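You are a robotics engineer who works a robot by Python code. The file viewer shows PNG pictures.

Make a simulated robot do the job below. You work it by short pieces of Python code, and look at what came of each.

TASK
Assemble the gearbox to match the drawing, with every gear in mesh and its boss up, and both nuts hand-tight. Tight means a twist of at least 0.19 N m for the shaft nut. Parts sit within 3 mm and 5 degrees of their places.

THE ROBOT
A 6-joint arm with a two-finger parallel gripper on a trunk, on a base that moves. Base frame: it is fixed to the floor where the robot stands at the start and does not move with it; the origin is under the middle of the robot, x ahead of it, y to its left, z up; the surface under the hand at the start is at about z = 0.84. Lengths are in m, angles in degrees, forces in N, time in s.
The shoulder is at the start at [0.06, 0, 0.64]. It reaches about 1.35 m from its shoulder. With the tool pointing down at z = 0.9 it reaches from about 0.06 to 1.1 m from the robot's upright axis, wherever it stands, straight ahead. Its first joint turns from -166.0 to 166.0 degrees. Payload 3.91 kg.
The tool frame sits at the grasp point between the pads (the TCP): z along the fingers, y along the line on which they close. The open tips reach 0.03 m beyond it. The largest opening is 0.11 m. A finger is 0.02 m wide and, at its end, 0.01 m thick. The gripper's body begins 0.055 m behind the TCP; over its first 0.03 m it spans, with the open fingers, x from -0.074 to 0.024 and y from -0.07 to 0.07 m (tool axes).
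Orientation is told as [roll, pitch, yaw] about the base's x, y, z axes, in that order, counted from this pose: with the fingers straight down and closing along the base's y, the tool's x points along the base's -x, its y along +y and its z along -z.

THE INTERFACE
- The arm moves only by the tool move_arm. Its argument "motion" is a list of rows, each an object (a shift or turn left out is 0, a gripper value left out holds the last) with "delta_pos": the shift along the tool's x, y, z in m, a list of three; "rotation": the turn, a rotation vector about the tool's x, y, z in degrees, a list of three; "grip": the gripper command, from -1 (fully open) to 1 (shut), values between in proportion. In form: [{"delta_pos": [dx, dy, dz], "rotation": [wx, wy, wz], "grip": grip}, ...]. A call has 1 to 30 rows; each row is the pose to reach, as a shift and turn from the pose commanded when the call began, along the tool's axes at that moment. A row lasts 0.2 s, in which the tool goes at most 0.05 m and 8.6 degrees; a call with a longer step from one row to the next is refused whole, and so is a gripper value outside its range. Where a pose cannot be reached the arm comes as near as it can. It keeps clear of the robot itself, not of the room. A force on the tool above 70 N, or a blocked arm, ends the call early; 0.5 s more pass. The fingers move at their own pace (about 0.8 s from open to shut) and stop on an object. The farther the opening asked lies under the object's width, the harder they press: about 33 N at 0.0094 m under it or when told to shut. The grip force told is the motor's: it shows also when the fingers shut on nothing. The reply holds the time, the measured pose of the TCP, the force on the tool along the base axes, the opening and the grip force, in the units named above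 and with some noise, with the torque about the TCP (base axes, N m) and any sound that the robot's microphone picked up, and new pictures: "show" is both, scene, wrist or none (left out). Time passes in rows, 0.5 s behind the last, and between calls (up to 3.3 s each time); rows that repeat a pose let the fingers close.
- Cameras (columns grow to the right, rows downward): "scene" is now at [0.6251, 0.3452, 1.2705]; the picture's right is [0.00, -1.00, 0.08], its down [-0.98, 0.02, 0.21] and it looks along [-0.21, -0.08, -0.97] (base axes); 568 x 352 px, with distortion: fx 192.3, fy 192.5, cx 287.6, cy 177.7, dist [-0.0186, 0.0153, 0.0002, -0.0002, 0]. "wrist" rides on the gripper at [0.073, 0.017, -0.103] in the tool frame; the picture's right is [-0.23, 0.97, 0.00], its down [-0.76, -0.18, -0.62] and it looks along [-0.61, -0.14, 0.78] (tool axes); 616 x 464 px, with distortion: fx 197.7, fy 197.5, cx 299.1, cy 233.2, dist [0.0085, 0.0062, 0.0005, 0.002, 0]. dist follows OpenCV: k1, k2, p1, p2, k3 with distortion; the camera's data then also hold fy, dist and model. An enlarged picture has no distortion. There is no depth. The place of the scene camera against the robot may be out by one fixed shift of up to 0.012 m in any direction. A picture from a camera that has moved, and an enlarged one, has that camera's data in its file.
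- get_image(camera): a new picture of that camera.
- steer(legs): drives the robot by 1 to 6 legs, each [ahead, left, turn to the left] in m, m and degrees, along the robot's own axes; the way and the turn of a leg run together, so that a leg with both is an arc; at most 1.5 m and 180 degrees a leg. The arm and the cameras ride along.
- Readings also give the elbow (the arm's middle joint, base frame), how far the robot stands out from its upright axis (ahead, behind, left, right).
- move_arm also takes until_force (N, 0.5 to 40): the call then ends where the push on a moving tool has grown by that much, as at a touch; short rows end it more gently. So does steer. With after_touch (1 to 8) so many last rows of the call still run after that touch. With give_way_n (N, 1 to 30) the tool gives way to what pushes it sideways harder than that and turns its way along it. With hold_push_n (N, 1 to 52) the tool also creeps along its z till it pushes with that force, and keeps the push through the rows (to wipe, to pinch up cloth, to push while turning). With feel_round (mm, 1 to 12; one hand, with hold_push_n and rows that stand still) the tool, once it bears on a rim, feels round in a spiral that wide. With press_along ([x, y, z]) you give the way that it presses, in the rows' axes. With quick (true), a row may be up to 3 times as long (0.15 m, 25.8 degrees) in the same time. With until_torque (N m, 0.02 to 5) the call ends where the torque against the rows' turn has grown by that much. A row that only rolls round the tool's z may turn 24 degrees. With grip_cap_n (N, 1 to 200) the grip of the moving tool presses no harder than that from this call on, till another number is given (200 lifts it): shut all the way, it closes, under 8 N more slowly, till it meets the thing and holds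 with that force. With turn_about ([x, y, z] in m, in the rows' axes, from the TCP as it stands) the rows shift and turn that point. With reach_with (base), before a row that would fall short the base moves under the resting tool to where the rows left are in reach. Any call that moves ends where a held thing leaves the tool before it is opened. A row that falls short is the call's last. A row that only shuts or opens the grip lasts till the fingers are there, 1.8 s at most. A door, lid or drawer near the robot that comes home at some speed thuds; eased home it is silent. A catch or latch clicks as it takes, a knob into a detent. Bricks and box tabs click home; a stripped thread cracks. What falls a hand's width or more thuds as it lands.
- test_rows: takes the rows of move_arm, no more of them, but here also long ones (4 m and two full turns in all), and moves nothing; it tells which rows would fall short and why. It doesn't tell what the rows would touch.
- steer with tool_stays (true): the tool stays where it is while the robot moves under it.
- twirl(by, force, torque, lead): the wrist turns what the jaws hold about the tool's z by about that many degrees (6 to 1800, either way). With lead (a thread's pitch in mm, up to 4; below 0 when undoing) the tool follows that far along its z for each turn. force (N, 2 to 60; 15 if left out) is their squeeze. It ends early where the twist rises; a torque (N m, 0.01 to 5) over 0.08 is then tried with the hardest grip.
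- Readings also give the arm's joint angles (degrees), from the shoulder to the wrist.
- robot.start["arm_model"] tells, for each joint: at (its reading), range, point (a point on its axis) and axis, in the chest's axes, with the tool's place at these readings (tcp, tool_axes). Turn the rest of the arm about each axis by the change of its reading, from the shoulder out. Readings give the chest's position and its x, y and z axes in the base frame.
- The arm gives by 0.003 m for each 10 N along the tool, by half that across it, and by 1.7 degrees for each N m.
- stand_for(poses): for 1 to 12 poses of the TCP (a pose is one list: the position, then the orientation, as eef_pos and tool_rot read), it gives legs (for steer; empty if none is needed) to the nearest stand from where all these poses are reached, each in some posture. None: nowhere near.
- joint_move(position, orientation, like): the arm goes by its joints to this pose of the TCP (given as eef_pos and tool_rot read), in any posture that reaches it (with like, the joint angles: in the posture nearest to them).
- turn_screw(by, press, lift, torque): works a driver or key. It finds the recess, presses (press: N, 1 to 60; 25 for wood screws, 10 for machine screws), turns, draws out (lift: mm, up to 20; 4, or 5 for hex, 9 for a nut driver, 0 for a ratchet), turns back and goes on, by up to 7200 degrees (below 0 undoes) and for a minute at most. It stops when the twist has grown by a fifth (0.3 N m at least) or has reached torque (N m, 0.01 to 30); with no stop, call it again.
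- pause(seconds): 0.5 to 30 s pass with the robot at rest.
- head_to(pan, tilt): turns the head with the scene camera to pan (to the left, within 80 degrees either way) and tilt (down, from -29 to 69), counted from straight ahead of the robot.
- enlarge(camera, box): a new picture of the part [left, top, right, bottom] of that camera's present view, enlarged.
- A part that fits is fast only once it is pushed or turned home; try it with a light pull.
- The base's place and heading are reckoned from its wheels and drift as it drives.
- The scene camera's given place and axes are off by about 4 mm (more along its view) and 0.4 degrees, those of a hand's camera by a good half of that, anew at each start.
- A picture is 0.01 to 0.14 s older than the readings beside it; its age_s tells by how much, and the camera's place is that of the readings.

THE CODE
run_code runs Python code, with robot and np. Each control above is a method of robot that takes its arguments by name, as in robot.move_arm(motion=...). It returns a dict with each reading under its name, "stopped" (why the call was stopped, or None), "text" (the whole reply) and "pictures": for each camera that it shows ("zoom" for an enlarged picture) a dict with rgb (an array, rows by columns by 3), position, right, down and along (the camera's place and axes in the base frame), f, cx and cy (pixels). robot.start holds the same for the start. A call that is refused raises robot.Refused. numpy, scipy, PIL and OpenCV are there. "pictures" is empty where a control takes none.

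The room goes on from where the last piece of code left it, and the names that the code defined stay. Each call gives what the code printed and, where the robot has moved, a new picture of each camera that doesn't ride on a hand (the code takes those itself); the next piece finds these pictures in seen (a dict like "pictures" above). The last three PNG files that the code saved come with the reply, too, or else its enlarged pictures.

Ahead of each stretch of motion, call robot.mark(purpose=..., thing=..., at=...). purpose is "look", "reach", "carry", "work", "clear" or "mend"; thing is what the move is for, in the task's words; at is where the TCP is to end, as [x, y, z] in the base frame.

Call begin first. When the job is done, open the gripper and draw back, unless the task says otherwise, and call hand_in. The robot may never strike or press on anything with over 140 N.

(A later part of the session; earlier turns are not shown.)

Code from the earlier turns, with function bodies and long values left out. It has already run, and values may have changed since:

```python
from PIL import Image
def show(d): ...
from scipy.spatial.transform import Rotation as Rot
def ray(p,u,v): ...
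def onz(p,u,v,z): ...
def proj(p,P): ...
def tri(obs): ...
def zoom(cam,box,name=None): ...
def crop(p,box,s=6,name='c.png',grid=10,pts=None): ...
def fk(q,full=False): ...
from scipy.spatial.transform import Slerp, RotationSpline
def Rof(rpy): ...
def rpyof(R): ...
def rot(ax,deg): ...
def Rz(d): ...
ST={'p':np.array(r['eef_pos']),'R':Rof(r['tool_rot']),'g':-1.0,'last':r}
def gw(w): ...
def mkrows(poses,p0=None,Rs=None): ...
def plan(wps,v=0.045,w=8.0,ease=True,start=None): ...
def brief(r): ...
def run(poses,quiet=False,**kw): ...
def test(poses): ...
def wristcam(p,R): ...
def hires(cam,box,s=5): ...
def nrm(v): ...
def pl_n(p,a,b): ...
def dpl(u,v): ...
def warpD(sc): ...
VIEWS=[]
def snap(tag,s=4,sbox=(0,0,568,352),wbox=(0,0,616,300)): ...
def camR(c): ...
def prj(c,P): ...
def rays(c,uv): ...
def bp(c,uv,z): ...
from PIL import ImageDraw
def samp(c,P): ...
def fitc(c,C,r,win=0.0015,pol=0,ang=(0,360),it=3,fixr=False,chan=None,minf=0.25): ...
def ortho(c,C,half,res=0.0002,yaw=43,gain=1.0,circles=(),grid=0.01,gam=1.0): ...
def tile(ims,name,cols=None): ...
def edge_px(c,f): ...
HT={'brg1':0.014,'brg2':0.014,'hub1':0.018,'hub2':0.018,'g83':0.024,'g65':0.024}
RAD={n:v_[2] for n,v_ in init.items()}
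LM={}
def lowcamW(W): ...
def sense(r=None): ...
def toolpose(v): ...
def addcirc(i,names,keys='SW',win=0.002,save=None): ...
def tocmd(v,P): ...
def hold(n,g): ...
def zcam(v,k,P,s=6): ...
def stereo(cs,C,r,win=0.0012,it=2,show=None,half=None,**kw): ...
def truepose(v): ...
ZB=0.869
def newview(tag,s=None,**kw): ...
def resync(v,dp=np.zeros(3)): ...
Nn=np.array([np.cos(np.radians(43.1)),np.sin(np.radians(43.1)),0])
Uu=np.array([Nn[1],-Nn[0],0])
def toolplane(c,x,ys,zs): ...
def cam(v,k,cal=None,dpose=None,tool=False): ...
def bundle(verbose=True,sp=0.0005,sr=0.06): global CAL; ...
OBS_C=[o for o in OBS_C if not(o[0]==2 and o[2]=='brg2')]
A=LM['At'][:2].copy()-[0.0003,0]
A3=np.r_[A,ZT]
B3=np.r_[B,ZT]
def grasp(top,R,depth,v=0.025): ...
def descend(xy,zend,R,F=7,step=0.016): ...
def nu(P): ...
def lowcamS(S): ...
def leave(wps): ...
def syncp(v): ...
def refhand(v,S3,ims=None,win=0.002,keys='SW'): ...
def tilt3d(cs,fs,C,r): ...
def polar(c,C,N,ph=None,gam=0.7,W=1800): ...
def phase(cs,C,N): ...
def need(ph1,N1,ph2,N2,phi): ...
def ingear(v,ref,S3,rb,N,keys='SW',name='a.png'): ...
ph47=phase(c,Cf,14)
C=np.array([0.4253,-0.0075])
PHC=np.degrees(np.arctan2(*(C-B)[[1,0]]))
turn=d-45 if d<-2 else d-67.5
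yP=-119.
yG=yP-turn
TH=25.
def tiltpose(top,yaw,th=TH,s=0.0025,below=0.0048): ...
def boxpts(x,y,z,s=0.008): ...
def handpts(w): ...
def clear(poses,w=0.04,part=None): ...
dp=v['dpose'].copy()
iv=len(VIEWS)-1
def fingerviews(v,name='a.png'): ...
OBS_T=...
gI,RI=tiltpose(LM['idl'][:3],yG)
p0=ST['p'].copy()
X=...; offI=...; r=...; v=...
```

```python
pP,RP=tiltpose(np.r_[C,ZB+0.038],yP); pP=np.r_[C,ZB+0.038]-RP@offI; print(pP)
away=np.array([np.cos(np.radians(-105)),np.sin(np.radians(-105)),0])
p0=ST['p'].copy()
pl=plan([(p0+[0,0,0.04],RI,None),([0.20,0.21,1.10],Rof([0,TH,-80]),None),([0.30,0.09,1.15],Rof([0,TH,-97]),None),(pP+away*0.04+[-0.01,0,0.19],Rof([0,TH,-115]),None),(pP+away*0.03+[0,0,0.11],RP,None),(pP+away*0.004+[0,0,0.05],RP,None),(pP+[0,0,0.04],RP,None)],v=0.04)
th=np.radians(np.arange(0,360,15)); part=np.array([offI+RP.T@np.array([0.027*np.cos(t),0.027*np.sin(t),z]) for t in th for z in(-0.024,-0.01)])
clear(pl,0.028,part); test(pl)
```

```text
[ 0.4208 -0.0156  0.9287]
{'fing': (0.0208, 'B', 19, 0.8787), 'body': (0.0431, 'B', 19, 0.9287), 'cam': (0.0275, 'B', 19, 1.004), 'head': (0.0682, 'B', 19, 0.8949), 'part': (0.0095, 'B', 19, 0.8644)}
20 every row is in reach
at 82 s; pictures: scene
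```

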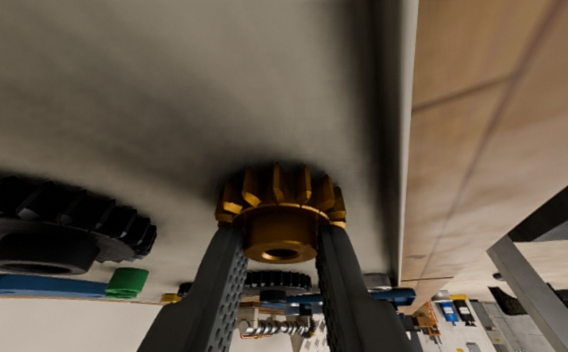

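```python
robot.mark(purpose='carry',thing='idler',at=[float(x) for x in pP])
r=run(pl,show='wrist')
v=newview('pre C'); ims=[]; p,R=truepose(v)
C0=p+R@offI
zz=[zcam(v,'S',C0-[0,0,0.022],2.5),zcam(v,'W',C0,3)]
tile([Image.fromarray(c['rgb']) for c in zz]+[Image.fromarray(r['pictures']['wrist']['rgb'])],'b.png')
X,f=stereo(zz,C0,0.0137,0.0015,it=3,show=ims,half=0.03); print(R.T@(X-p)*1000,offI*1000,'part-C',(X[:2]-C)*1000); tile(ims,'a.png')
```

```text
t 84.0 p [0.2133, 0.1941, 1.114] rot [0.0, 25.1, -83.2] F [-0.2, 0.4, -0.2] T [0.0, -0.02, -0.02] w 0.0 ff 24.8 q [-33.9, -37.9, 0.0, 115.5, 22.2, 90.4, 119.6] STOP: stopped in row 9: the held thing left the tool; the commanded pose is now the measured one
   > joints allow a turn about the tool's z of: [50.0, -290.0]
   > stopped in row 9: the held thing left the tool; the commanded pose is now the measured one
readings-cmd mm: W [-0.5  0.2 -1.6] eef [0. 0. 0.] S [ 0.3  0.8 -1.2] rpy [ -0.01  25.09 -83.11] [0.0, 25.1, -83.2] [  0.04  25.05 -83.11]
  C [0.2115 0.204  1.0917] miss mm [0.88 0.88] r [np.float64(13.69), np.float64(13.36)] n [56, 63]
[-0.2592 -0.6183 23.3956] [-0.7716  0.0545 23.5863] part-C [-213.8305  211.4761]
at 84 s; pictures: scene, b.png, a.png
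```

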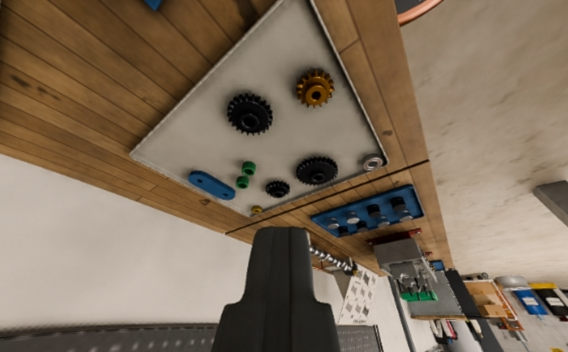

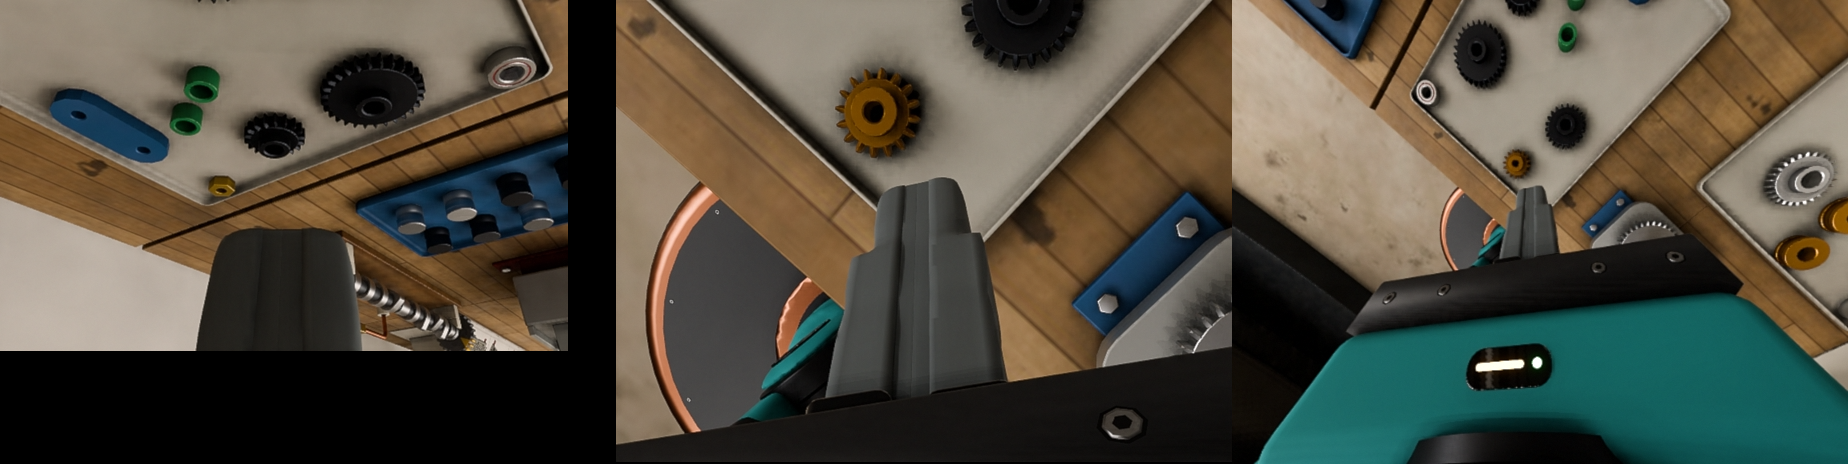

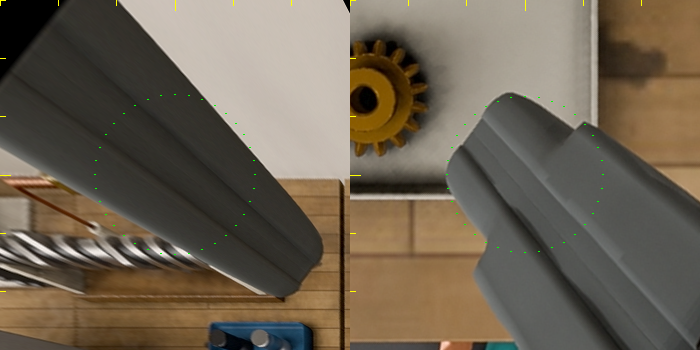

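```python
ims=[]; I0=LM['idl'][:3].copy()
zz=[zcam(v,k,I0,6) for k in 'SW']
tile([Image.fromarray(c['rgb']) for c in zz],'b.png')
X,f=stereo(zz,I0,0.0137,0.004,it=3,show=ims,half=0.04); print((X-I0)*1000); tile(ims,'a.png')
phI=phase(zz,X-[0,0,.010],16); tile([polar(k,X-[0,0,.010],16,phI,gam=.7,W=1400) for k in zz],'c.png',1)
```

```text
C [0.1635 0.2593 0.8679] miss mm [0.12 0.12] r [np.float64(13.96), np.float64(13.77)] n [215, 205]
[ 1.7278 -4.3951  1.3436]
  phase 10.12 [np.float64(10.5), np.float64(10.12)] pitch 22.5
at 84 s; pictures: b.png, a.png, c.png
```

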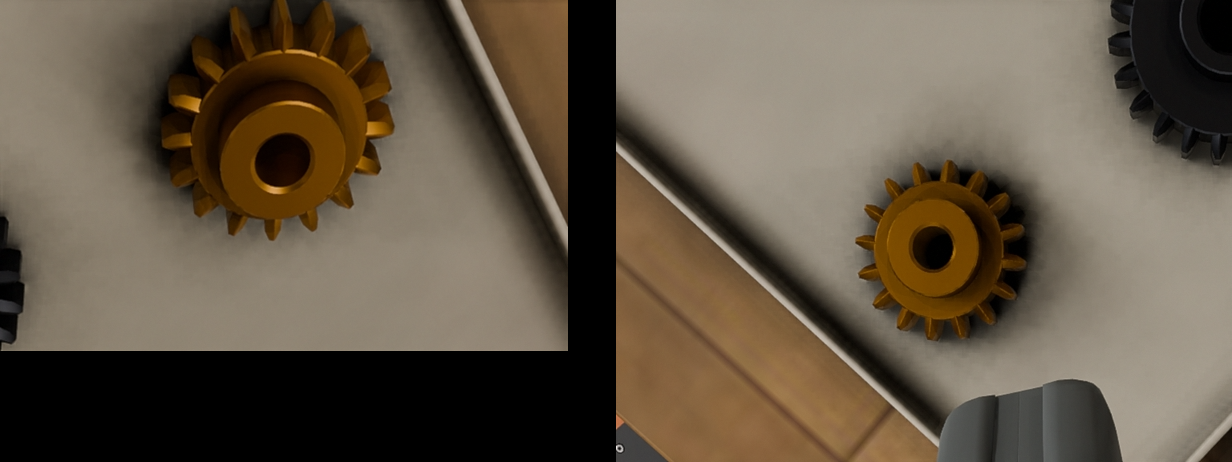

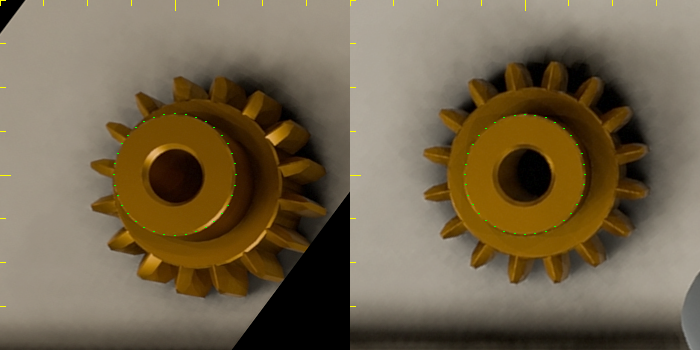

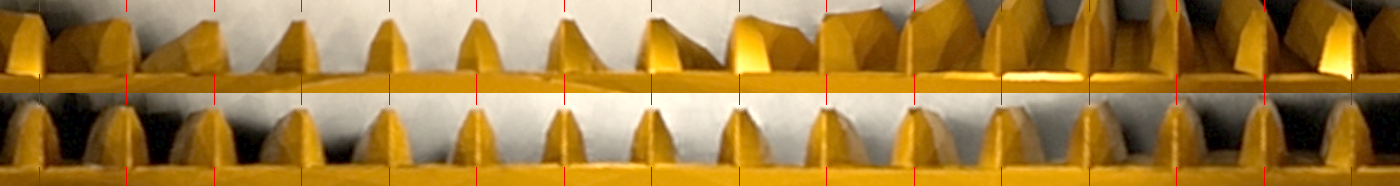

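```python
I1=X-[0.0,0,0.0011]
yG=phI+11.25-5*22.5; print(yG)
gI,RI=tiltpose(I1,yG,s=0.002,below=0.018)
robot.mark(purpose='mend',thing='idler',at=[float(x) for x in gI])
ST['R']=Rot.from_rotvec(np.radians([0,0,0])).as_matrix()@truepose(v)[1]; syncp(v)
pl=plan([(gI+[0.008,-0.012,0.13],Rof([0,TH,yG+2]),gw(0.064)),(gI+[0,0,0.045],RI,gw(0.064))],v=0.04)
test(pl); clear(pl,0.064)
r=run(pl,show='wrist')
v=newview('pre idl2'); ims=[]
zz=[zcam(v,k,I1,3) for k in 'SW']
X,f=stereo(zz,I1,0.0137,0.003,it=3,show=ims,half=0.04); tile(ims,'b.png'); print(X-truepose(v)[0])
phI=phase(zz[:1],X-[0,0,.010],16); tile([polar(k,X-[0,0,.010],16,phI,gam=.7,W=1400) for k in zz],'c.png',1)
```

```text
-91.125
7 every row is in reach
{'fing': (0.1617, 'A', 0, 0.8896), 'body': (0.111, 'A', 0, 0.9396), 'cam': (0.2176, 'A', 5, 1.0149), 'head': (0.1207, 'A', 0, 0.9057)}
t 85.9 p [0.163, 0.252, 0.92] rot [0.1, 25.1, -90.7] F [-0.3, 0.3, 0.4] T [0.01, 0.02, 0.0] w 0.0647 ff 0.0 q [-58.7, -41.1, 0.0, 137.0, 13.8, 62.9, 145.4] STOP: None
   > joints allow a turn about the tool's z of: [20.0, -310.0]
readings-cmd mm: W [ 0.2  3.3 -1. ] eef [-0.3  3.4 -1. ] S [-0.3  3.1 -0.9] rpy [  0.2   24.93 -90.59] [0.1, 25.1, -90.7] [  0.16  24.94 -90.67]
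  C [0.1643 0.2591 0.8668] miss mm [0.02 0.02] r [np.float64(14.03), np.float64(13.99)] n [212, 197]
[ 0.0012  0.0073 -0.0532]
  phase 10.88 [np.float64(10.88)] pitch 22.5
at 86 s; pictures: scene, b.png, c.png
```

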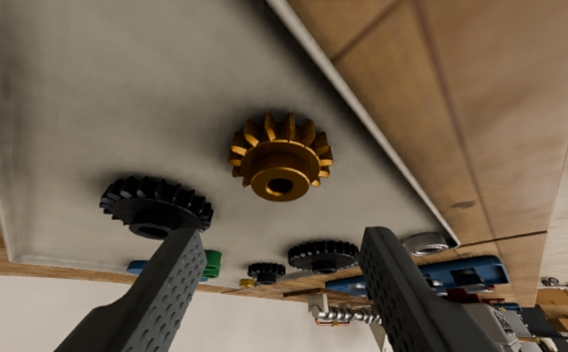

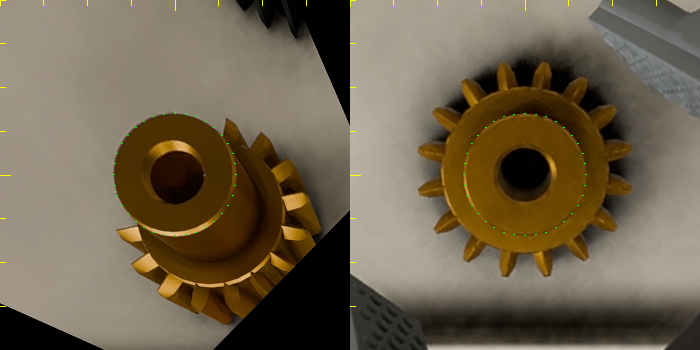

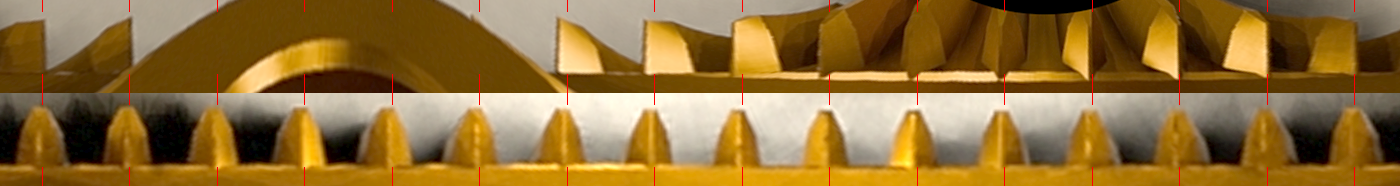

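```python
syncp(v); ST['R']=Rot.from_rotvec(np.radians([0,0,0.4])).as_matrix()@RI
gI,RI=tiltpose(X,yG,s=0.002,below=0.018)
p0=ST['p'].copy()
r=run([(p0+(gI-p0)*np.array([min(1,k*2),min(1,k*2),k]),RI,gw(0.060)) for k in (0.33,0.66,1.0)],until_force=6)
if not r['stopped']:
    r=run(hold(1,1.0))
    assert 0.047<r['width']<0.054
    r=run(plan([(gI+[0,0,0.035],RI,None)],v=0.018),show='wrist')
    v=newview('grip idl'); ims=[]; p,R=truepose(v); C0=p+R@(RI.T@(X-gI))
    zz=[zcam(v,k,C0-[0,0,0.008],2.5) for k in 'SW']
    X,f=stereo(zz,C0,0.0138,0.002,it=3,show=ims,half=0.035); tile(ims+[Image.fromarray(c['rgb']) for c in zz],'b.png',2); offI=R.T@(X-p); print(offI*1000,R.T@(C0-p)*1000)
```

```text
t 88.2 p [0.1635, 0.248, 0.8754] rot [0.2, 25.1, -91.2] F [0.1, -0.6, 0.1] T [0.0, -0.01, 0.0] w 0.0593 ff 0.0 q [-58.0, -41.3, 0.0, 141.8, 14.7, 58.6, 143.9] STOP: None
   > joints allow a turn about the tool's z of: [20.0, -310.0]
t 89.0 p [0.1631, 0.2481, 0.8755] rot [-0.2, 25.1, -91.2] F [-0.5, 0.3, 0.0] T [-0.04, 0.05, -0.01] w 0.0519 ff 33.1 q [-57.9, -41.3, 0.0, 141.8, 14.9, 58.6, 143.8] STOP: None
   > mean force: [0.28, -0.32, 0.75]
   > joints allow a turn about the tool's z of: [20.0, -310.0]
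t 90.1 p [0.1638, 0.247, 0.911] rot [-0.1, 25.1, -91.2] F [-0.1, -0.4, -1.8] T [-0.01, 0.03, 0.02] w 0.0519 ff 33.3 q [-57.9, -41.6, 0.0, 138.2, 14.3, 62.2, 144.8] STOP: None
   > joints allow a turn about the tool's z of: [20.0, -310.0]
readings-cmd mm: W [-0.3 -1.8 -0.9] eef [-0.3 -1.5 -0. ] S [-0.9 -1.4 -0.6] rpy [ -0.01  25.03 -91.06] [-0.1, 25.1, -91.2] [ -0.01  25.05 -91.22]
  C [0.1641 0.2591 0.9015] miss mm [0.06 0.06] r [np.float64(13.73), np.float64(13.88)] n [86, 177]
[ 7.205   0.218  13.3313] [ 5.7945  0.     12.8412]
at 90 s; pictures: scene, b.png
```

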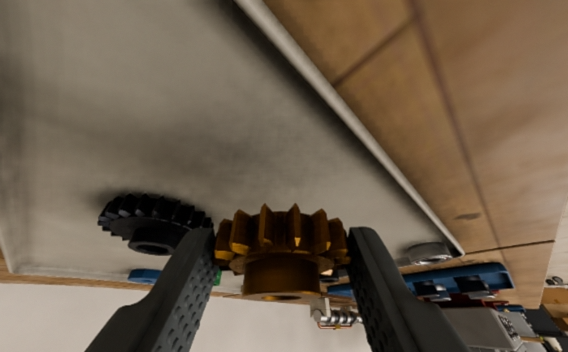

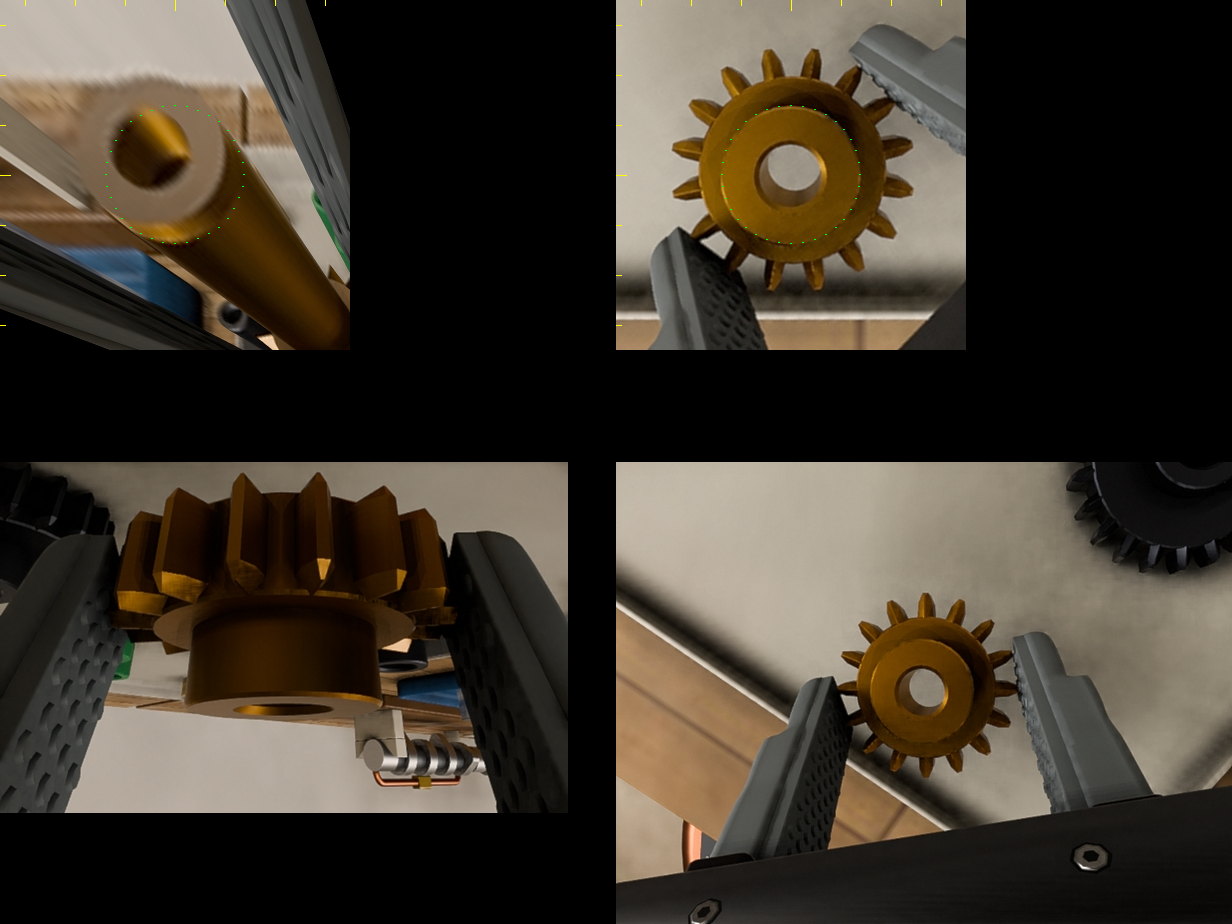

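```python
def overlay(c,circs,s=2):
    im=Image.fromarray(np.clip(255*(c['rgb']/255.)**0.6,0,255).astype(np.uint8)).resize((c['rgb'].shape[1]*s,c['rgb'].shape[0]*s),Image.BICUBIC); d=ImageDraw.Draw(im)
    th=np.radians(np.arange(0,360,4))
    for C_,r_ in circs:
        for u,w in prj(c,np.array(C_)+r_*np.stack([np.cos(th),np.sin(th),0*th],1)):
            X_=(u+.5)*s-.5;Y_=(w+.5)*s-.5; d.ellipse([X_-.8,Y_-.8,X_+.8,Y_+.8],fill=(0,255,0))
    return im
cw=zcam(v,'W',C0,6); Xt=X+[0,0,0.0009]
f1=fitc(cw,Xt,0.0139,0.001);f2=fitc(cw,Xt-[0,0,.010],0.0200,0.001);f3=fitc(cw,Xt-[0,0,.023],0.0061,0.001,pol=-1)
for f in (f1,f2,f3): print(f['C'],f['r'],f['n'])
Xt=f1['C']
cir=[(Xt,0.0135),(Xt,0.007),(Xt-[0,0,.010],0.020),(Xt-[0,0,.024],0.0263),(Xt-[0,0,.010],0.0263)]
tile([overlay(zz[0],cir),overlay(cw,cir,1)],'a.png')
```

```text
[0.1641 0.2591 0.9024] 0.013763289113650929 211
[0.164  0.259  0.8924] 0.020030988198963238 162
[0.1639 0.2589 0.8794] 0.006203652804766124 141
at 90 s; pictures: none, as the robot has not moved
```

```python
offI=R.T@(Xt-p); phI=phase([zz[0]],Xt-[0,0,.010],16); yaw_now=rpyof(R)[2]
yP=-127.; RP=Rof([0,TH,yP]); print('need',need(ph47,14,10.3+(yP-yaw_now),16,PHC))
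pP=np.r_[C,ZB+0.038]-RP@offI; print(pP,offI)
away=np.array([np.cos(np.radians(-105)),np.sin(np.radians(-105)),0])
p0=ST['p'].copy()
pl=plan([([0.172,0.238,1.0],Rof([0,TH,-93]),None),([0.21,0.195,1.10],Rof([0,TH,-99]),None),([0.30,0.09,1.14],Rof([0,TH,-110]),None),(pP+away*0.04+[-0.01,0,0.195],Rof([0,TH,-124]),None),(pP+away*0.03+[0,0,0.11],RP,None),(pP+away*0.004+[0,0,0.05],RP,None),(pP+[0,0,0.04],RP,None)],v=0.034)
th=np.radians(np.arange(0,360,15)); part=np.array([offI+RP.T@np.array([0.027*np.cos(t),0.027*np.sin(t),z]) for t in th for z in(-0.024,-0.01)])
clear(pl,0.052,part); clear([(pP,RP,0)],0.062); test(pl)
robot.mark(purpose='carry',thing='idler',at=[float(x) for x in pP])
r=run(pl,show='wrist')
v=newview('pre C'); ims=[]; p,R=truepose(v)
C0=p+R@offI
zz=[zcam(v,'S',C0-[0,0,0.03],2),zcam(v,'W',C0,6)]
tile([Image.fromarray(c['rgb']) for c in zz]+[Image.fromarray(r['pictures']['wrist']['rgb'])],'b.png')
```

```text
phase 8.62 [np.float64(8.62)] pitch 22.5
need -0.9948617090589251
[ 0.4178 -0.017   0.9151] [0.0076 0.0003 0.0125]
{'fing': (0.0215, 'B', 21, 0.8978), 'body': (0.0426, 'B', 21, 0.9478), 'cam': (0.0186, 'B', 21, 1.0232), 'head': (0.0685, 'B', 21, 0.914), 'part': (0.0095, 'B', 21, 0.8971)}
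{'fing': (0.0227, 'B', 0, 0.8837), 'body': (0.0426, 'B', 0, 0.9337), 'cam': (0.0091, 'B', 0, 1.0091), 'head': (0.0685, 'B', 0, 0.8999)}
22 every row is in reach
t 95.7 p [0.4177, -0.0182, 0.9542] rot [-0.2, 24.9, -127.1] F [0.2, 0.3, -2.0] T [-0.04, -0.02, 0.03] w 0.0519 ff 32.7 q [16.1, -27.3, 0.0, 127.0, 24.5, 72.5, 105.2] STOP: None
   > joints allow a turn about the tool's z of: [60.0, -270.0]
readings-cmd mm: W [-0.3 -1.3 -0.1] eef [-0.1 -1.2 -0.9] S [-0.8 -1.4 -0.8] rpy [  -0.05   24.89 -127.07] [-0.2, 24.9, -127.1] [  -0.09   24.87 -127.07]
at 96 s; pictures: scene, b.png
```

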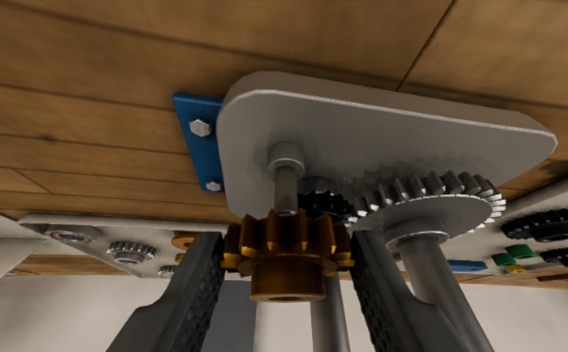

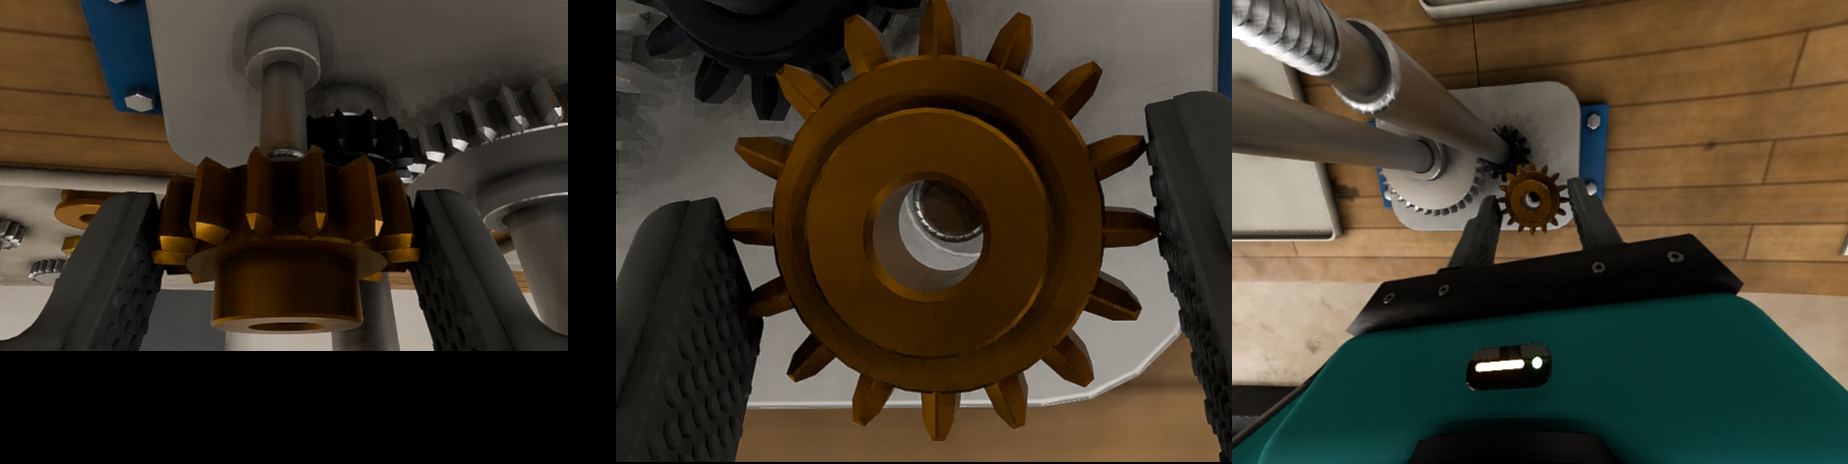

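```python
cw=zz[1]; cs_=zcam(v,'S',np.r_[C,0.893],4)
f1=fitc(cw,C0,0.0139,0.001);f2=fitc(cw,C0-[0,0,.010],0.0200,0.001);f3=fitc(cw,C0-[0,0,.023],0.0061,0.001,pol=-1)
for f in (f1,f2,f3): print(f['C'],f['r'],f['n'])
fc=fitc(cs_,np.r_[C,0.8835],0.0108,0.0015); print('collar S',fc['C'],fc['r'],fc['n'])
Ct=np.r_[C,0.9128]
im1=ortho(cw,Ct,0.012,0.00004,circles=[(Ct,0.0047),(Ct,0.0059)],gam=.6,grid=0.001)
im2=overlay(cs_,[(Ct-[0,0,.0012],0.0059),(np.r_[C,0.8835],0.0108),(np.r_[C,0.8835],0.0059),(np.r_[C,0.8695],0.011)])
tile([im1,im2],'d.png')
phI=phase([cw],f2['C'],16); tile([polar(cw,f2['C'],16,phI,gam=.7,W=1400)],'c.png')
```

```text
[ 0.425  -0.0087  0.9464] 0.013760599643927786 214
[ 0.4247 -0.0088  0.9364] 0.02003074964703362 179
[ 0.4247 -0.0088  0.9234] 0.006247528105428379 128
collar S [ 0.4265 -0.0072  0.8835] 0.01107363939349587 171
  phase 14.25 [np.float64(14.25)] pitch 22.5
at 96 s; pictures: c.png
```

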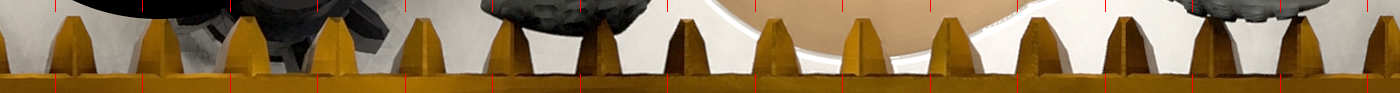

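View /workdir/runs/start0/d.png

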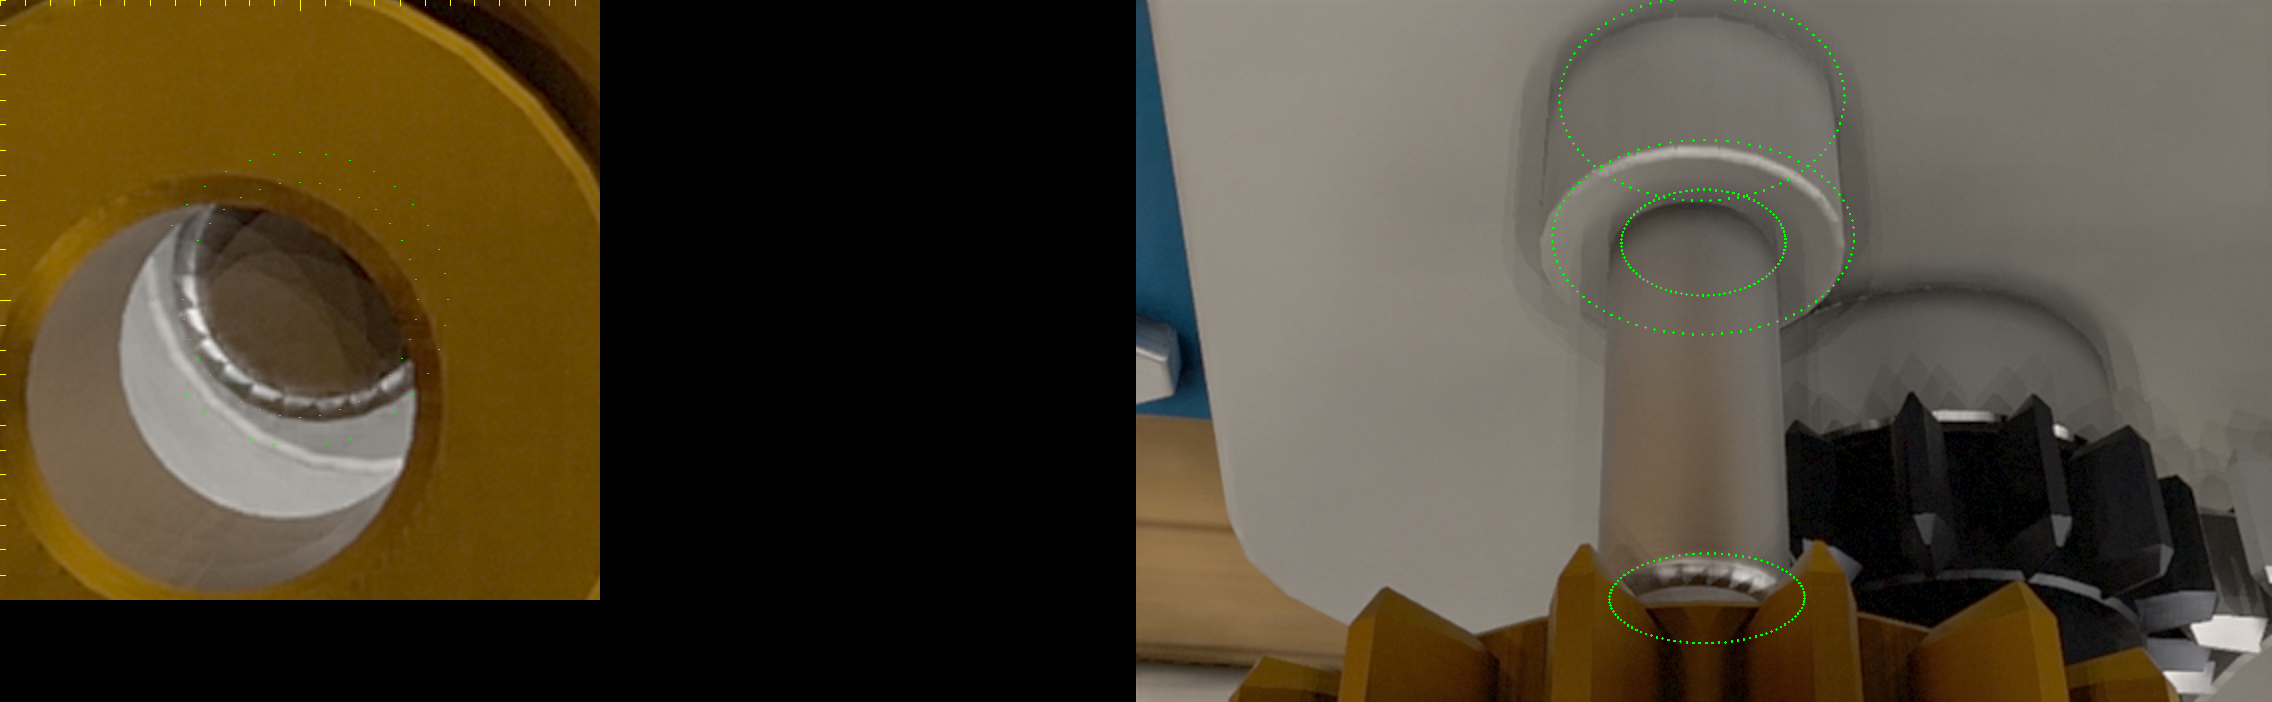

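```python
p0=ST['p'].copy(); xy=p0[:2]+[0.0018,0.0015]
pl=[(np.r_[xy,p0[2]-dz],RP,1.0) for dz in (0.003,0.008,0.013,0.02,0.027,0.033,0.037,0.040)]
r=run(pl,until_force=6,show='wrist')
v=newview('seat C'); p,R=truepose(v); C0=p+R@offI; print(C0)
zz=[zcam(v,'S',C0-[0,0,0.02],2),zcam(v,'W',C0,4)]
tile([Image.fromarray((255*(c['rgb']/255.)**.7).astype(np.uint8)) for c in zz]+[Image.fromarray(r['pictures']['wrist']['rgb'])],'b.png')
```

```text
t 97.8 p [0.4189, -0.0169, 0.9156] rot [-0.1, 25.0, -127.2] F [-1.4, 0.7, 0.0] T [0.12, 0.04, 0.0] w 0.0519 ff 33.0 q [15.8, -26.6, 0.0, 130.6, 25.1, 68.5, 103.4] STOP: None
   > joints allow a turn about the tool's z of: [70.0, -270.0]
readings-cmd mm: W [ 0.1 -1.4  1.2] eef [-0.7 -1.4  0.5] S [-0.6 -1.7  0.8] rpy [  -0.1    24.96 -126.98] [-0.1, 25.0, -127.2] [  -0.11   24.93 -127.03]
[ 0.4267 -0.0075  0.9078]
at 98 s; pictures: scene, b.png
```

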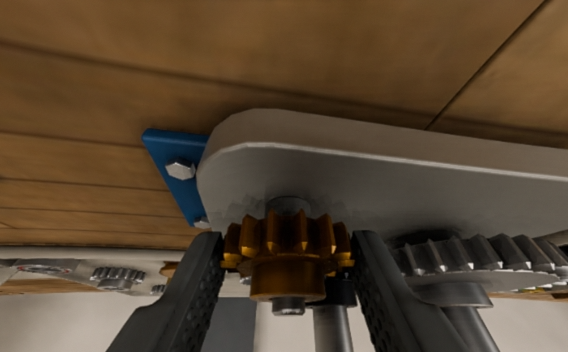

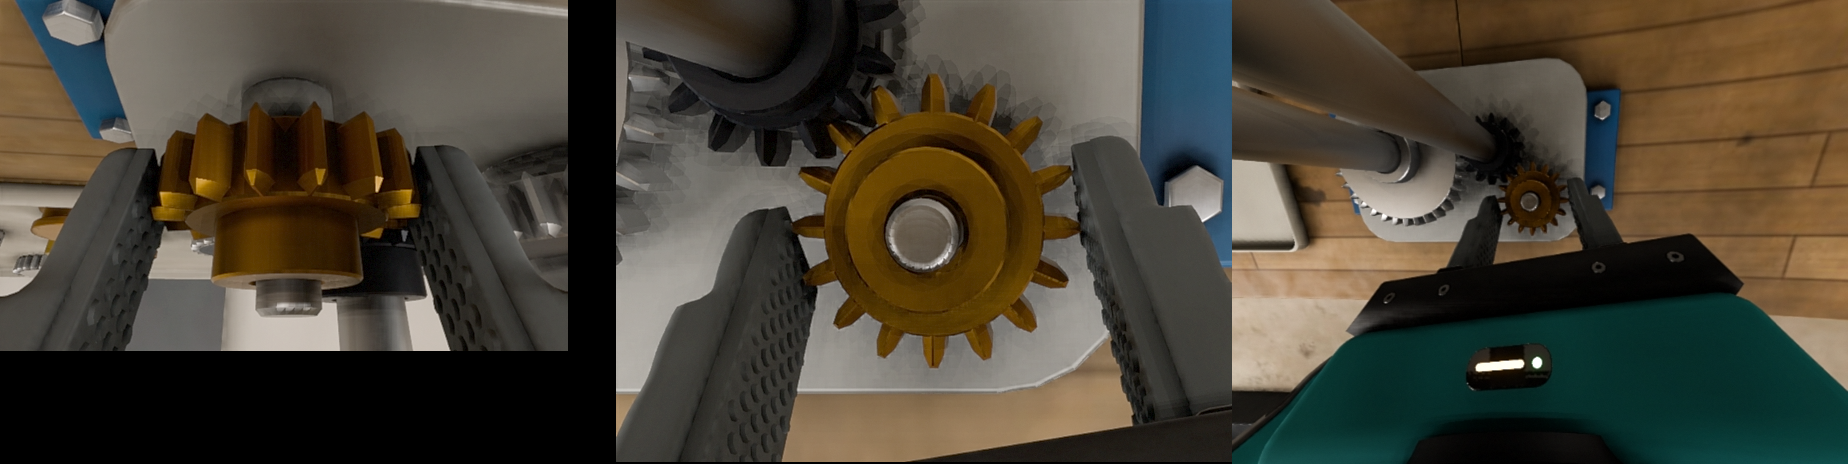

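```python
RW=Rof([0,0,-137]); hub1=LM['hub1'][:3].copy()
p0=ST['p'].copy()
pl=plan([(p0+[0,0,0.03],RP,None),(p0+0.03*Uu-0.005*Nn+[0,0,0.055],Rof([0,23,-128]),gw(0.064)),(p0+0.095*Uu+0.05*Nn+[0,0,0.075],Rof([0,13,-132]),gw(0.07)),(hub1-0.03*Nn+[0,0,0.10],Rof([0,2,-136]),gw(0.07)),(hub1+[0,0,0.07],RW,gw(0.07))],v=0.04,start=(p0,RP,gw(0.06)))
clear(pl,0.07); test(pl)
```

```text
{'fing': (0.0219, 'B', 0, 0.9009), 'body': (0.0306, 'B', 3, 0.9548), 'cam': (0.0096, 'B', 0, 1.0159), 'head': (0.0641, 'B', 2, 0.921)}
10 every row is in reach
at 98 s; pictures: scene
```

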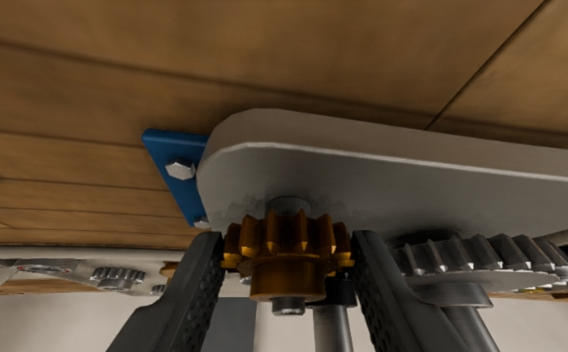

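```python
robot.mark(purpose='clear',thing='idler',at=[float(x) for x in p0+[0,0,0.03]])
r=run(hold(1,gw(0.06)),show='wrist')
v=newview('rel C'); cw=zcam(v,'W',np.r_[C,0.9],4); cs_=zcam(v,'S',np.r_[C,0.895],2.5)
Ci=np.array([0.4265,-0.0073,0.9075])
tile([overlay(cs_,[(Ci,0.0138),(Ci-[0,0,.024],.0263)],1),ortho(cw,Ci-[0,0,.01],0.05,0.0002,gam=.6)],'a.png')
robot.mark(purpose='reach',thing='hub',at=[float(hub1[0]),float(hub1[1]),0.875])
r=run(pl,show='wrist')
v=newview('pre hub1'); ims=[]
zz=[zcam(v,k,hub1,2.2) for k in 'SW']
X,f=stereo(zz,hub1,0.029,0.002,it=3,show=ims,half=0.05); tile(ims,'b.png'); print(X-truepose(v)[0])
```

```text
t 98.5 p [0.4204, -0.0175, 0.9167] rot [-0.1, 25.0, -127.2] F [0.7, -0.2, -0.6] T [-0.02, -0.03, -0.02] w 0.0597 ff 0.1 q [15.9, -26.5, 0.0, 130.7, 25.2, 68.4, 103.3] STOP: None
   > mean force: [-0.79, -0.33, 0.16]
   > joints allow a turn about the tool's z of: [70.0, -270.0]
readings-cmd mm: W [-1.3 -2.9 -0.9] eef [ 0.8 -2.   1.6] S [-0.4 -2.2 -0.1] rpy [  -0.17   24.9  -126.99] [-0.1, 25.0, -127.2] [  -0.16   24.91 -127.06]
t 101.0 p [0.6435, 0.0598, 0.9306] rot [-0.2, 0.0, -137.0] F [0.5, 0.5, -0.2] T [0.0, 0.0, -0.01] w 0.0702 ff 0.0 q [-5.9, -0.3, 0.0, 105.1, 0.1, 75.1, 142.9] STOP: None
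   > joints allow a turn about the tool's z of: [30.0, -310.0]
readings-cmd mm: W [ 0.4 -1.3 -1.5] eef [-0.6 -1.3 -0.3] S [-0.2 -1.  -0.5] rpy [  -0.21   -0.08 -137.01] [-0.2, 0.0, -137.0] [  -0.14   -0.07 -137.05]
  C [0.6448 0.0614 0.8605] miss mm [0.14 0.14] r [np.float64(29.34), np.float64(29.36)] n [208, 209]
[ 0.0008  0.0015 -0.0696]
at 101 s; pictures: scene, a.png, b.png
```

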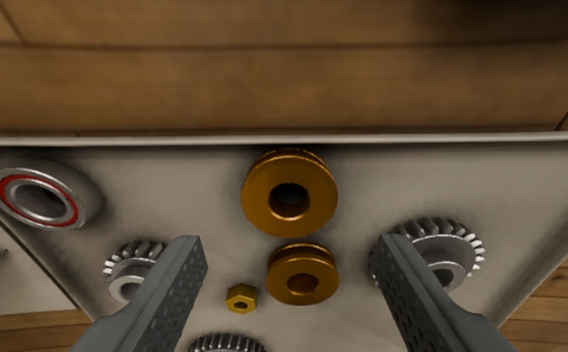

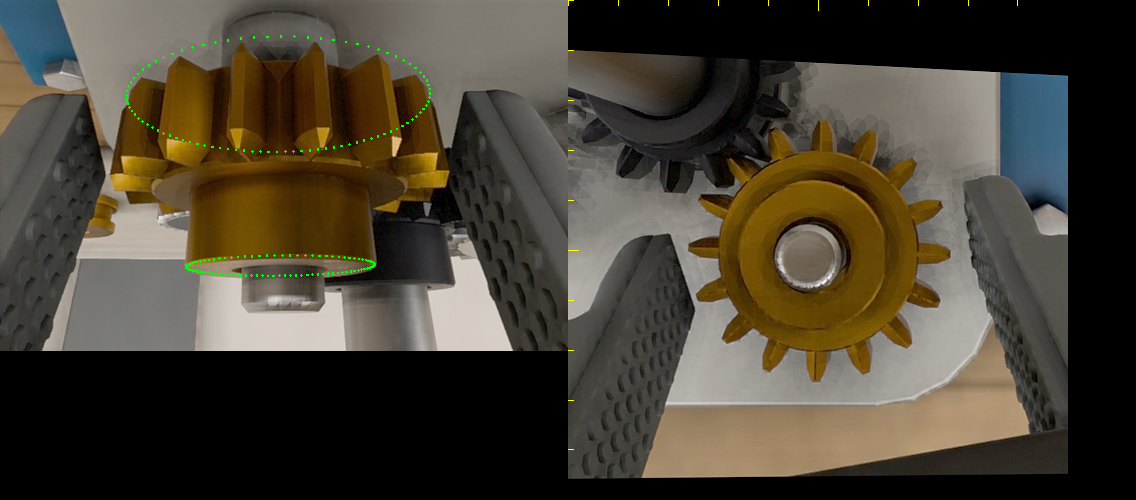

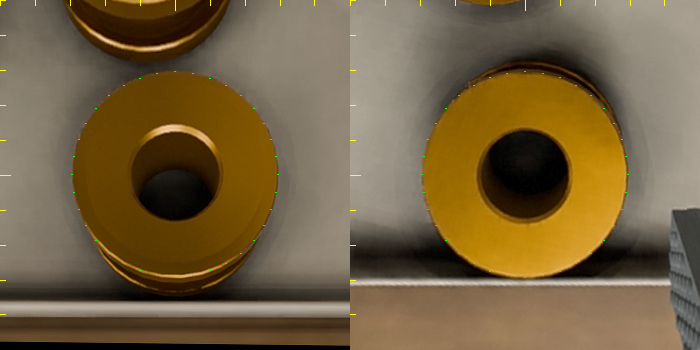

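```python
def ring(off,R,r_,zs): 
    th=np.radians(np.arange(0,360,15)); return np.array([np.array(off)+R.T@np.array([r_*np.cos(t),r_*np.sin(t),z]) for t in th for z in zs])
def carry(S,R,zpre,v=0.042,lift=0.04,zc=None):
    p0=ST['p'].copy(); R0_=ST['R']; zc=zc or zpre+0.03
    dv=np.r_[S,0]-np.r_[p0[:2],0]; L=np.linalg.norm(dv); e=dv/L
    sl=Slerp([0,1],Rot.from_matrix(np.array([R0_,R])))
    a=p0+e*min(0.06,0.2*L); a[2]=1.04
    b=np.r_[S,zc]-e*min(0.14,0.5*L)
    return plan([(p0+[0,0,lift],R0_,None),(a,sl(0.3).as_matrix(),None),(b,sl(0.8).as_matrix(),None),(np.r_[S,zc-0.008],R,None),(np.r_[S,zpre],R,None)],v=v)
syncp(v)
r=grasp(X,RW,0.0152)
assert 0.055<r['width']<0.060
pl=carry(A,RW,1.10); clear(pl,0.059,ring([0,0,.0148],RW,.03,[0,-.018]))
robot.mark(purpose='carry',thing='hub',at=[float(A[0]),float(A[1]),1.004])
```

```text
t 103.2 p [0.6437, 0.0615, 0.8765] rot [-0.2, -0.1, -136.9] F [0.1, 1.1, 0.3] T [-0.01, -0.04, 0.03] w 0.0585 ff 33.0 q [-5.9, 1.0, 0.0, 109.6, 0.1, 69.4, 142.9] STOP: None
   > mean force: [0.14, 0.17, 0.33]
   > joints allow a turn about the tool's z of: [30.0, -310.0]
{'fing': (0.0234, 'A', 11, 0.8681), 'body': (0.0721, 'B', 3, 0.9531), 'cam': (0.1339, 'A', 11, 0.9831), 'head': (0.0596, 'B', 4, 0.918), 'part': (0.0219, 'A', 11, 0.8653)}
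at 103 s; pictures: scene
```

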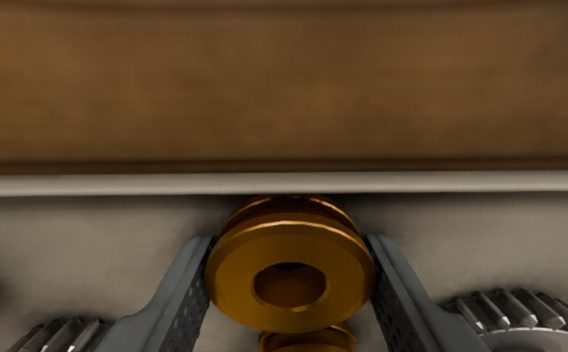

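```python
r=run(pl,show='wrist')
v=newview('preA'); ims=[]
p,R=refhand(v,B3,ims)
C0=p+R@[0,0,0.015]; zz=[zcam(v,'S',C0,2),zcam(v,'W',C0,3)]
X,f=stereo(zz,C0,0.029,0.0015,it=3,show=ims,half=0.04); tilt3d(zz,f,X,0.029)
print('in tool',R.T@(X-p)*1000,'part-shaft',(X-A3)*1000); tile(ims,'a.png')
```

```text
t 106.2 p [0.3832, 0.0883, 1.1008] rot [-0.3, -0.1, -136.9] F [-0.2, 0.2, -2.8] T [0.03, -0.04, 0.03] w 0.0585 ff 32.9 q [-15.3, -24.5, 0.0, 108.0, 0.2, 96.6, 152.4] STOP: None
   > joints allow a turn about the tool's z of: [20.0, -320.0]
readings-cmd mm: W [ 0.7 -0.4 -0.6] eef [ 0.  -1.4  0.8] S [ 0.1 -1.   0.3] rpy [  -0.32   -0.08 -136.99] [-0.3, -0.1, -136.9] [  -0.22   -0.14 -136.97]
  C [0.4325 0.0371 1.0539] miss mm [0. 0.] r [4.72, 4.72] n [132, 240]
  tip err [ 0.37  0.05 -0.09] hand-cmd [-0.06 -1.01  0.27] rpy [  -0.28   -0.11 -136.95]
  C [0.3831 0.0888 1.0864] miss mm [0.06 0.06] r [np.float64(28.88), np.float64(28.92)] n [199, 187]
  3D circle [0.3831 0.0887 1.0864] r 28.88 tilt deg [ 0.07 -0.07] rms 0.102
in tool [ 0.0859  0.0029 13.8479] part-shaft [-0.065  -0.9239 32.4264]
at 106 s; pictures: scene, a.png
```

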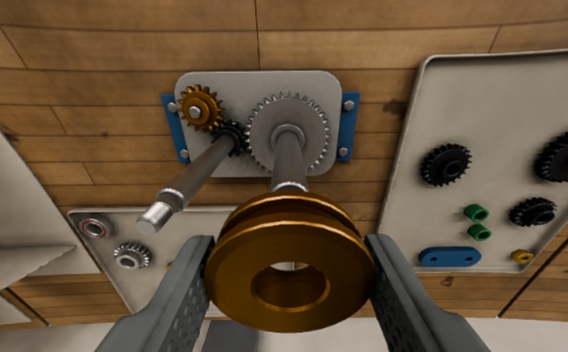

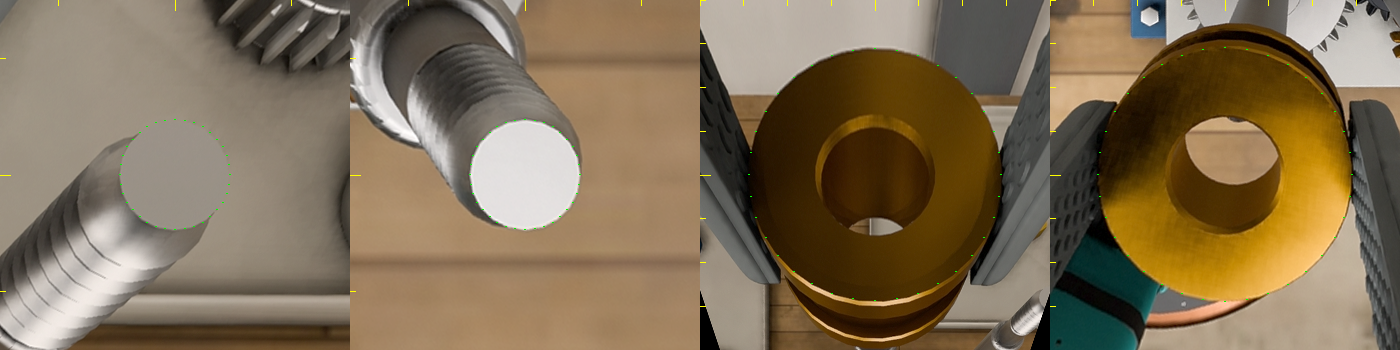

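```python
def release(thing,w):
    p=ST['p']; robot.mark(purpose='clear',thing=thing,at=[float(p[0]),float(p[1]),1.11])
    r=run(hold(1,gw(w)),show='wrist'); return newview('rel')
def seatcheck(v,S,h,rr,s=3,name='a.png',half=None,win=0.0015,**kw):
    P=np.r_[S,ZB+h]; c=[zcam(v,k,P,s) for k in 'SW']
    X,f=stereo(c,P,rr,win,it=3,**kw); print('  seat error mm',((X-P)*1000).round(2))
    hf=half or rr*1.8
    tile([ortho(k,X,hf,hf/250,gam=.7,circles=[(X,rr)]) for k in c],name); return X,c
xy=ST['p'][:2]-(X-A3)[:2]
r=descend(xy,1.003,RW,F=8)
assert not r['stopped']
v=release('hub',0.068)
X,c=seatcheck(v,A,0.056,0.029)
assert abs(X[2]-ZB-0.056)<0.002
sl1=LM['sl1'][:3].copy(); R90=Rof([0,0,-90])
robot.mark(purpose='reach',thing='sleeve',at=[float(sl1[0]),float(sl1[1]),0.88])
pl=leave([([0.365,0.16,1.125],Rof([0,0,-126]),gw(0.055)),([0.285,0.375,1.03],Rof([0,0,-96]),gw(0.04)),(sl1+[0,0,0.068],R90,gw(0.04))])
clear(pl[3:],0.068); test(pl)
r=run(pl,show='wrist')
v=newview('pre sl1'); ims=[]
zz=[zcam(v,k,sl1,4) for k in 'SW']
X,f=stereo(zz,sl1,0.0137,0.002,it=3,show=ims,half=0.03); tile(ims,'b.png'); print(X-truepose(v)[0])
```

```text
t 110.5 p [0.3823, 0.0902, 1.0049] rot [-0.2, 0.0, -136.9] F [2.6, 0.2, -1.7] T [0.01, -0.04, 0.01] w 0.0585 ff 32.8 q [-15.5, -25.6, 0.0, 118.8, 0.1, 86.9, 152.5] STOP: None
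   > joints allow a turn about the tool's z of: [20.0, -320.0]
t 111.3 p [0.3829, 0.0906, 1.0045] rot [-0.2, -0.1, -136.9] F [0.4, -0.3, -0.3] T [0.02, -0.01, 0.03] w 0.0677 ff 0.1 q [-15.5, -25.6, 0.0, 118.9, 0.1, 86.8, 152.5] STOP: None
   > mean force: [0.63, -0.02, -0.56]
   > joints allow a turn about the tool's z of: [20.0, -320.0]
readings-cmd mm: W [ 0.7 -2.1  0.4] eef [-0.3 -0.   1.5] S [-0.2 -1.   0.3] rpy [  -0.27   -0.16 -137.01] [-0.2, -0.1, -136.9] [  -0.18   -0.14 -136.97]
  C [0.3839 0.0896 0.9261] miss mm [0.06 0.06] r [np.float64(29.0), np.float64(29.27)] n [179, 175]
  seat error mm [ 0.68 -0.05  1.05]
{'fing': (0.038, 'A', 0, 0.8988), 'body': (0.1195, 'A', 2, 0.9838), 'cam': (0.1621, 'A', 0, 1.0138), 'head': (0.0908, 'A', 2, 0.9487)}
14 every row is in reach
t 114.7 p [0.263, 0.4368, 0.9297] rot [-0.1, 0.0, -90.1] F [0.5, 0.7, 0.6] T [0.05, 0.04, -0.02] w 0.0402 ff 0.0 q [-65.2, -10.3, 0.0, 115.2, 0.1, 75.1, 155.3] STOP: None
   > joints allow a turn about the tool's z of: [10.0, -320.0]
readings-cmd mm: W [-1.8 -1.   0.5] eef [-0.5  0.5  0.9] S [-0.9  0.7  0.7] rpy [ -0.07  -0.05 -90.08] [-0.1, 0.0, -90.1] [ -0.06  -0.04 -90.02]
  C [0.2634 0.4367 0.8613] miss mm [0.03 0.03] r [np.float64(13.88), np.float64(13.59)] n [188, 206]
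[ 0.001   0.0003 -0.0683]
at 115 s; pictures: scene, a.png, b.png
```

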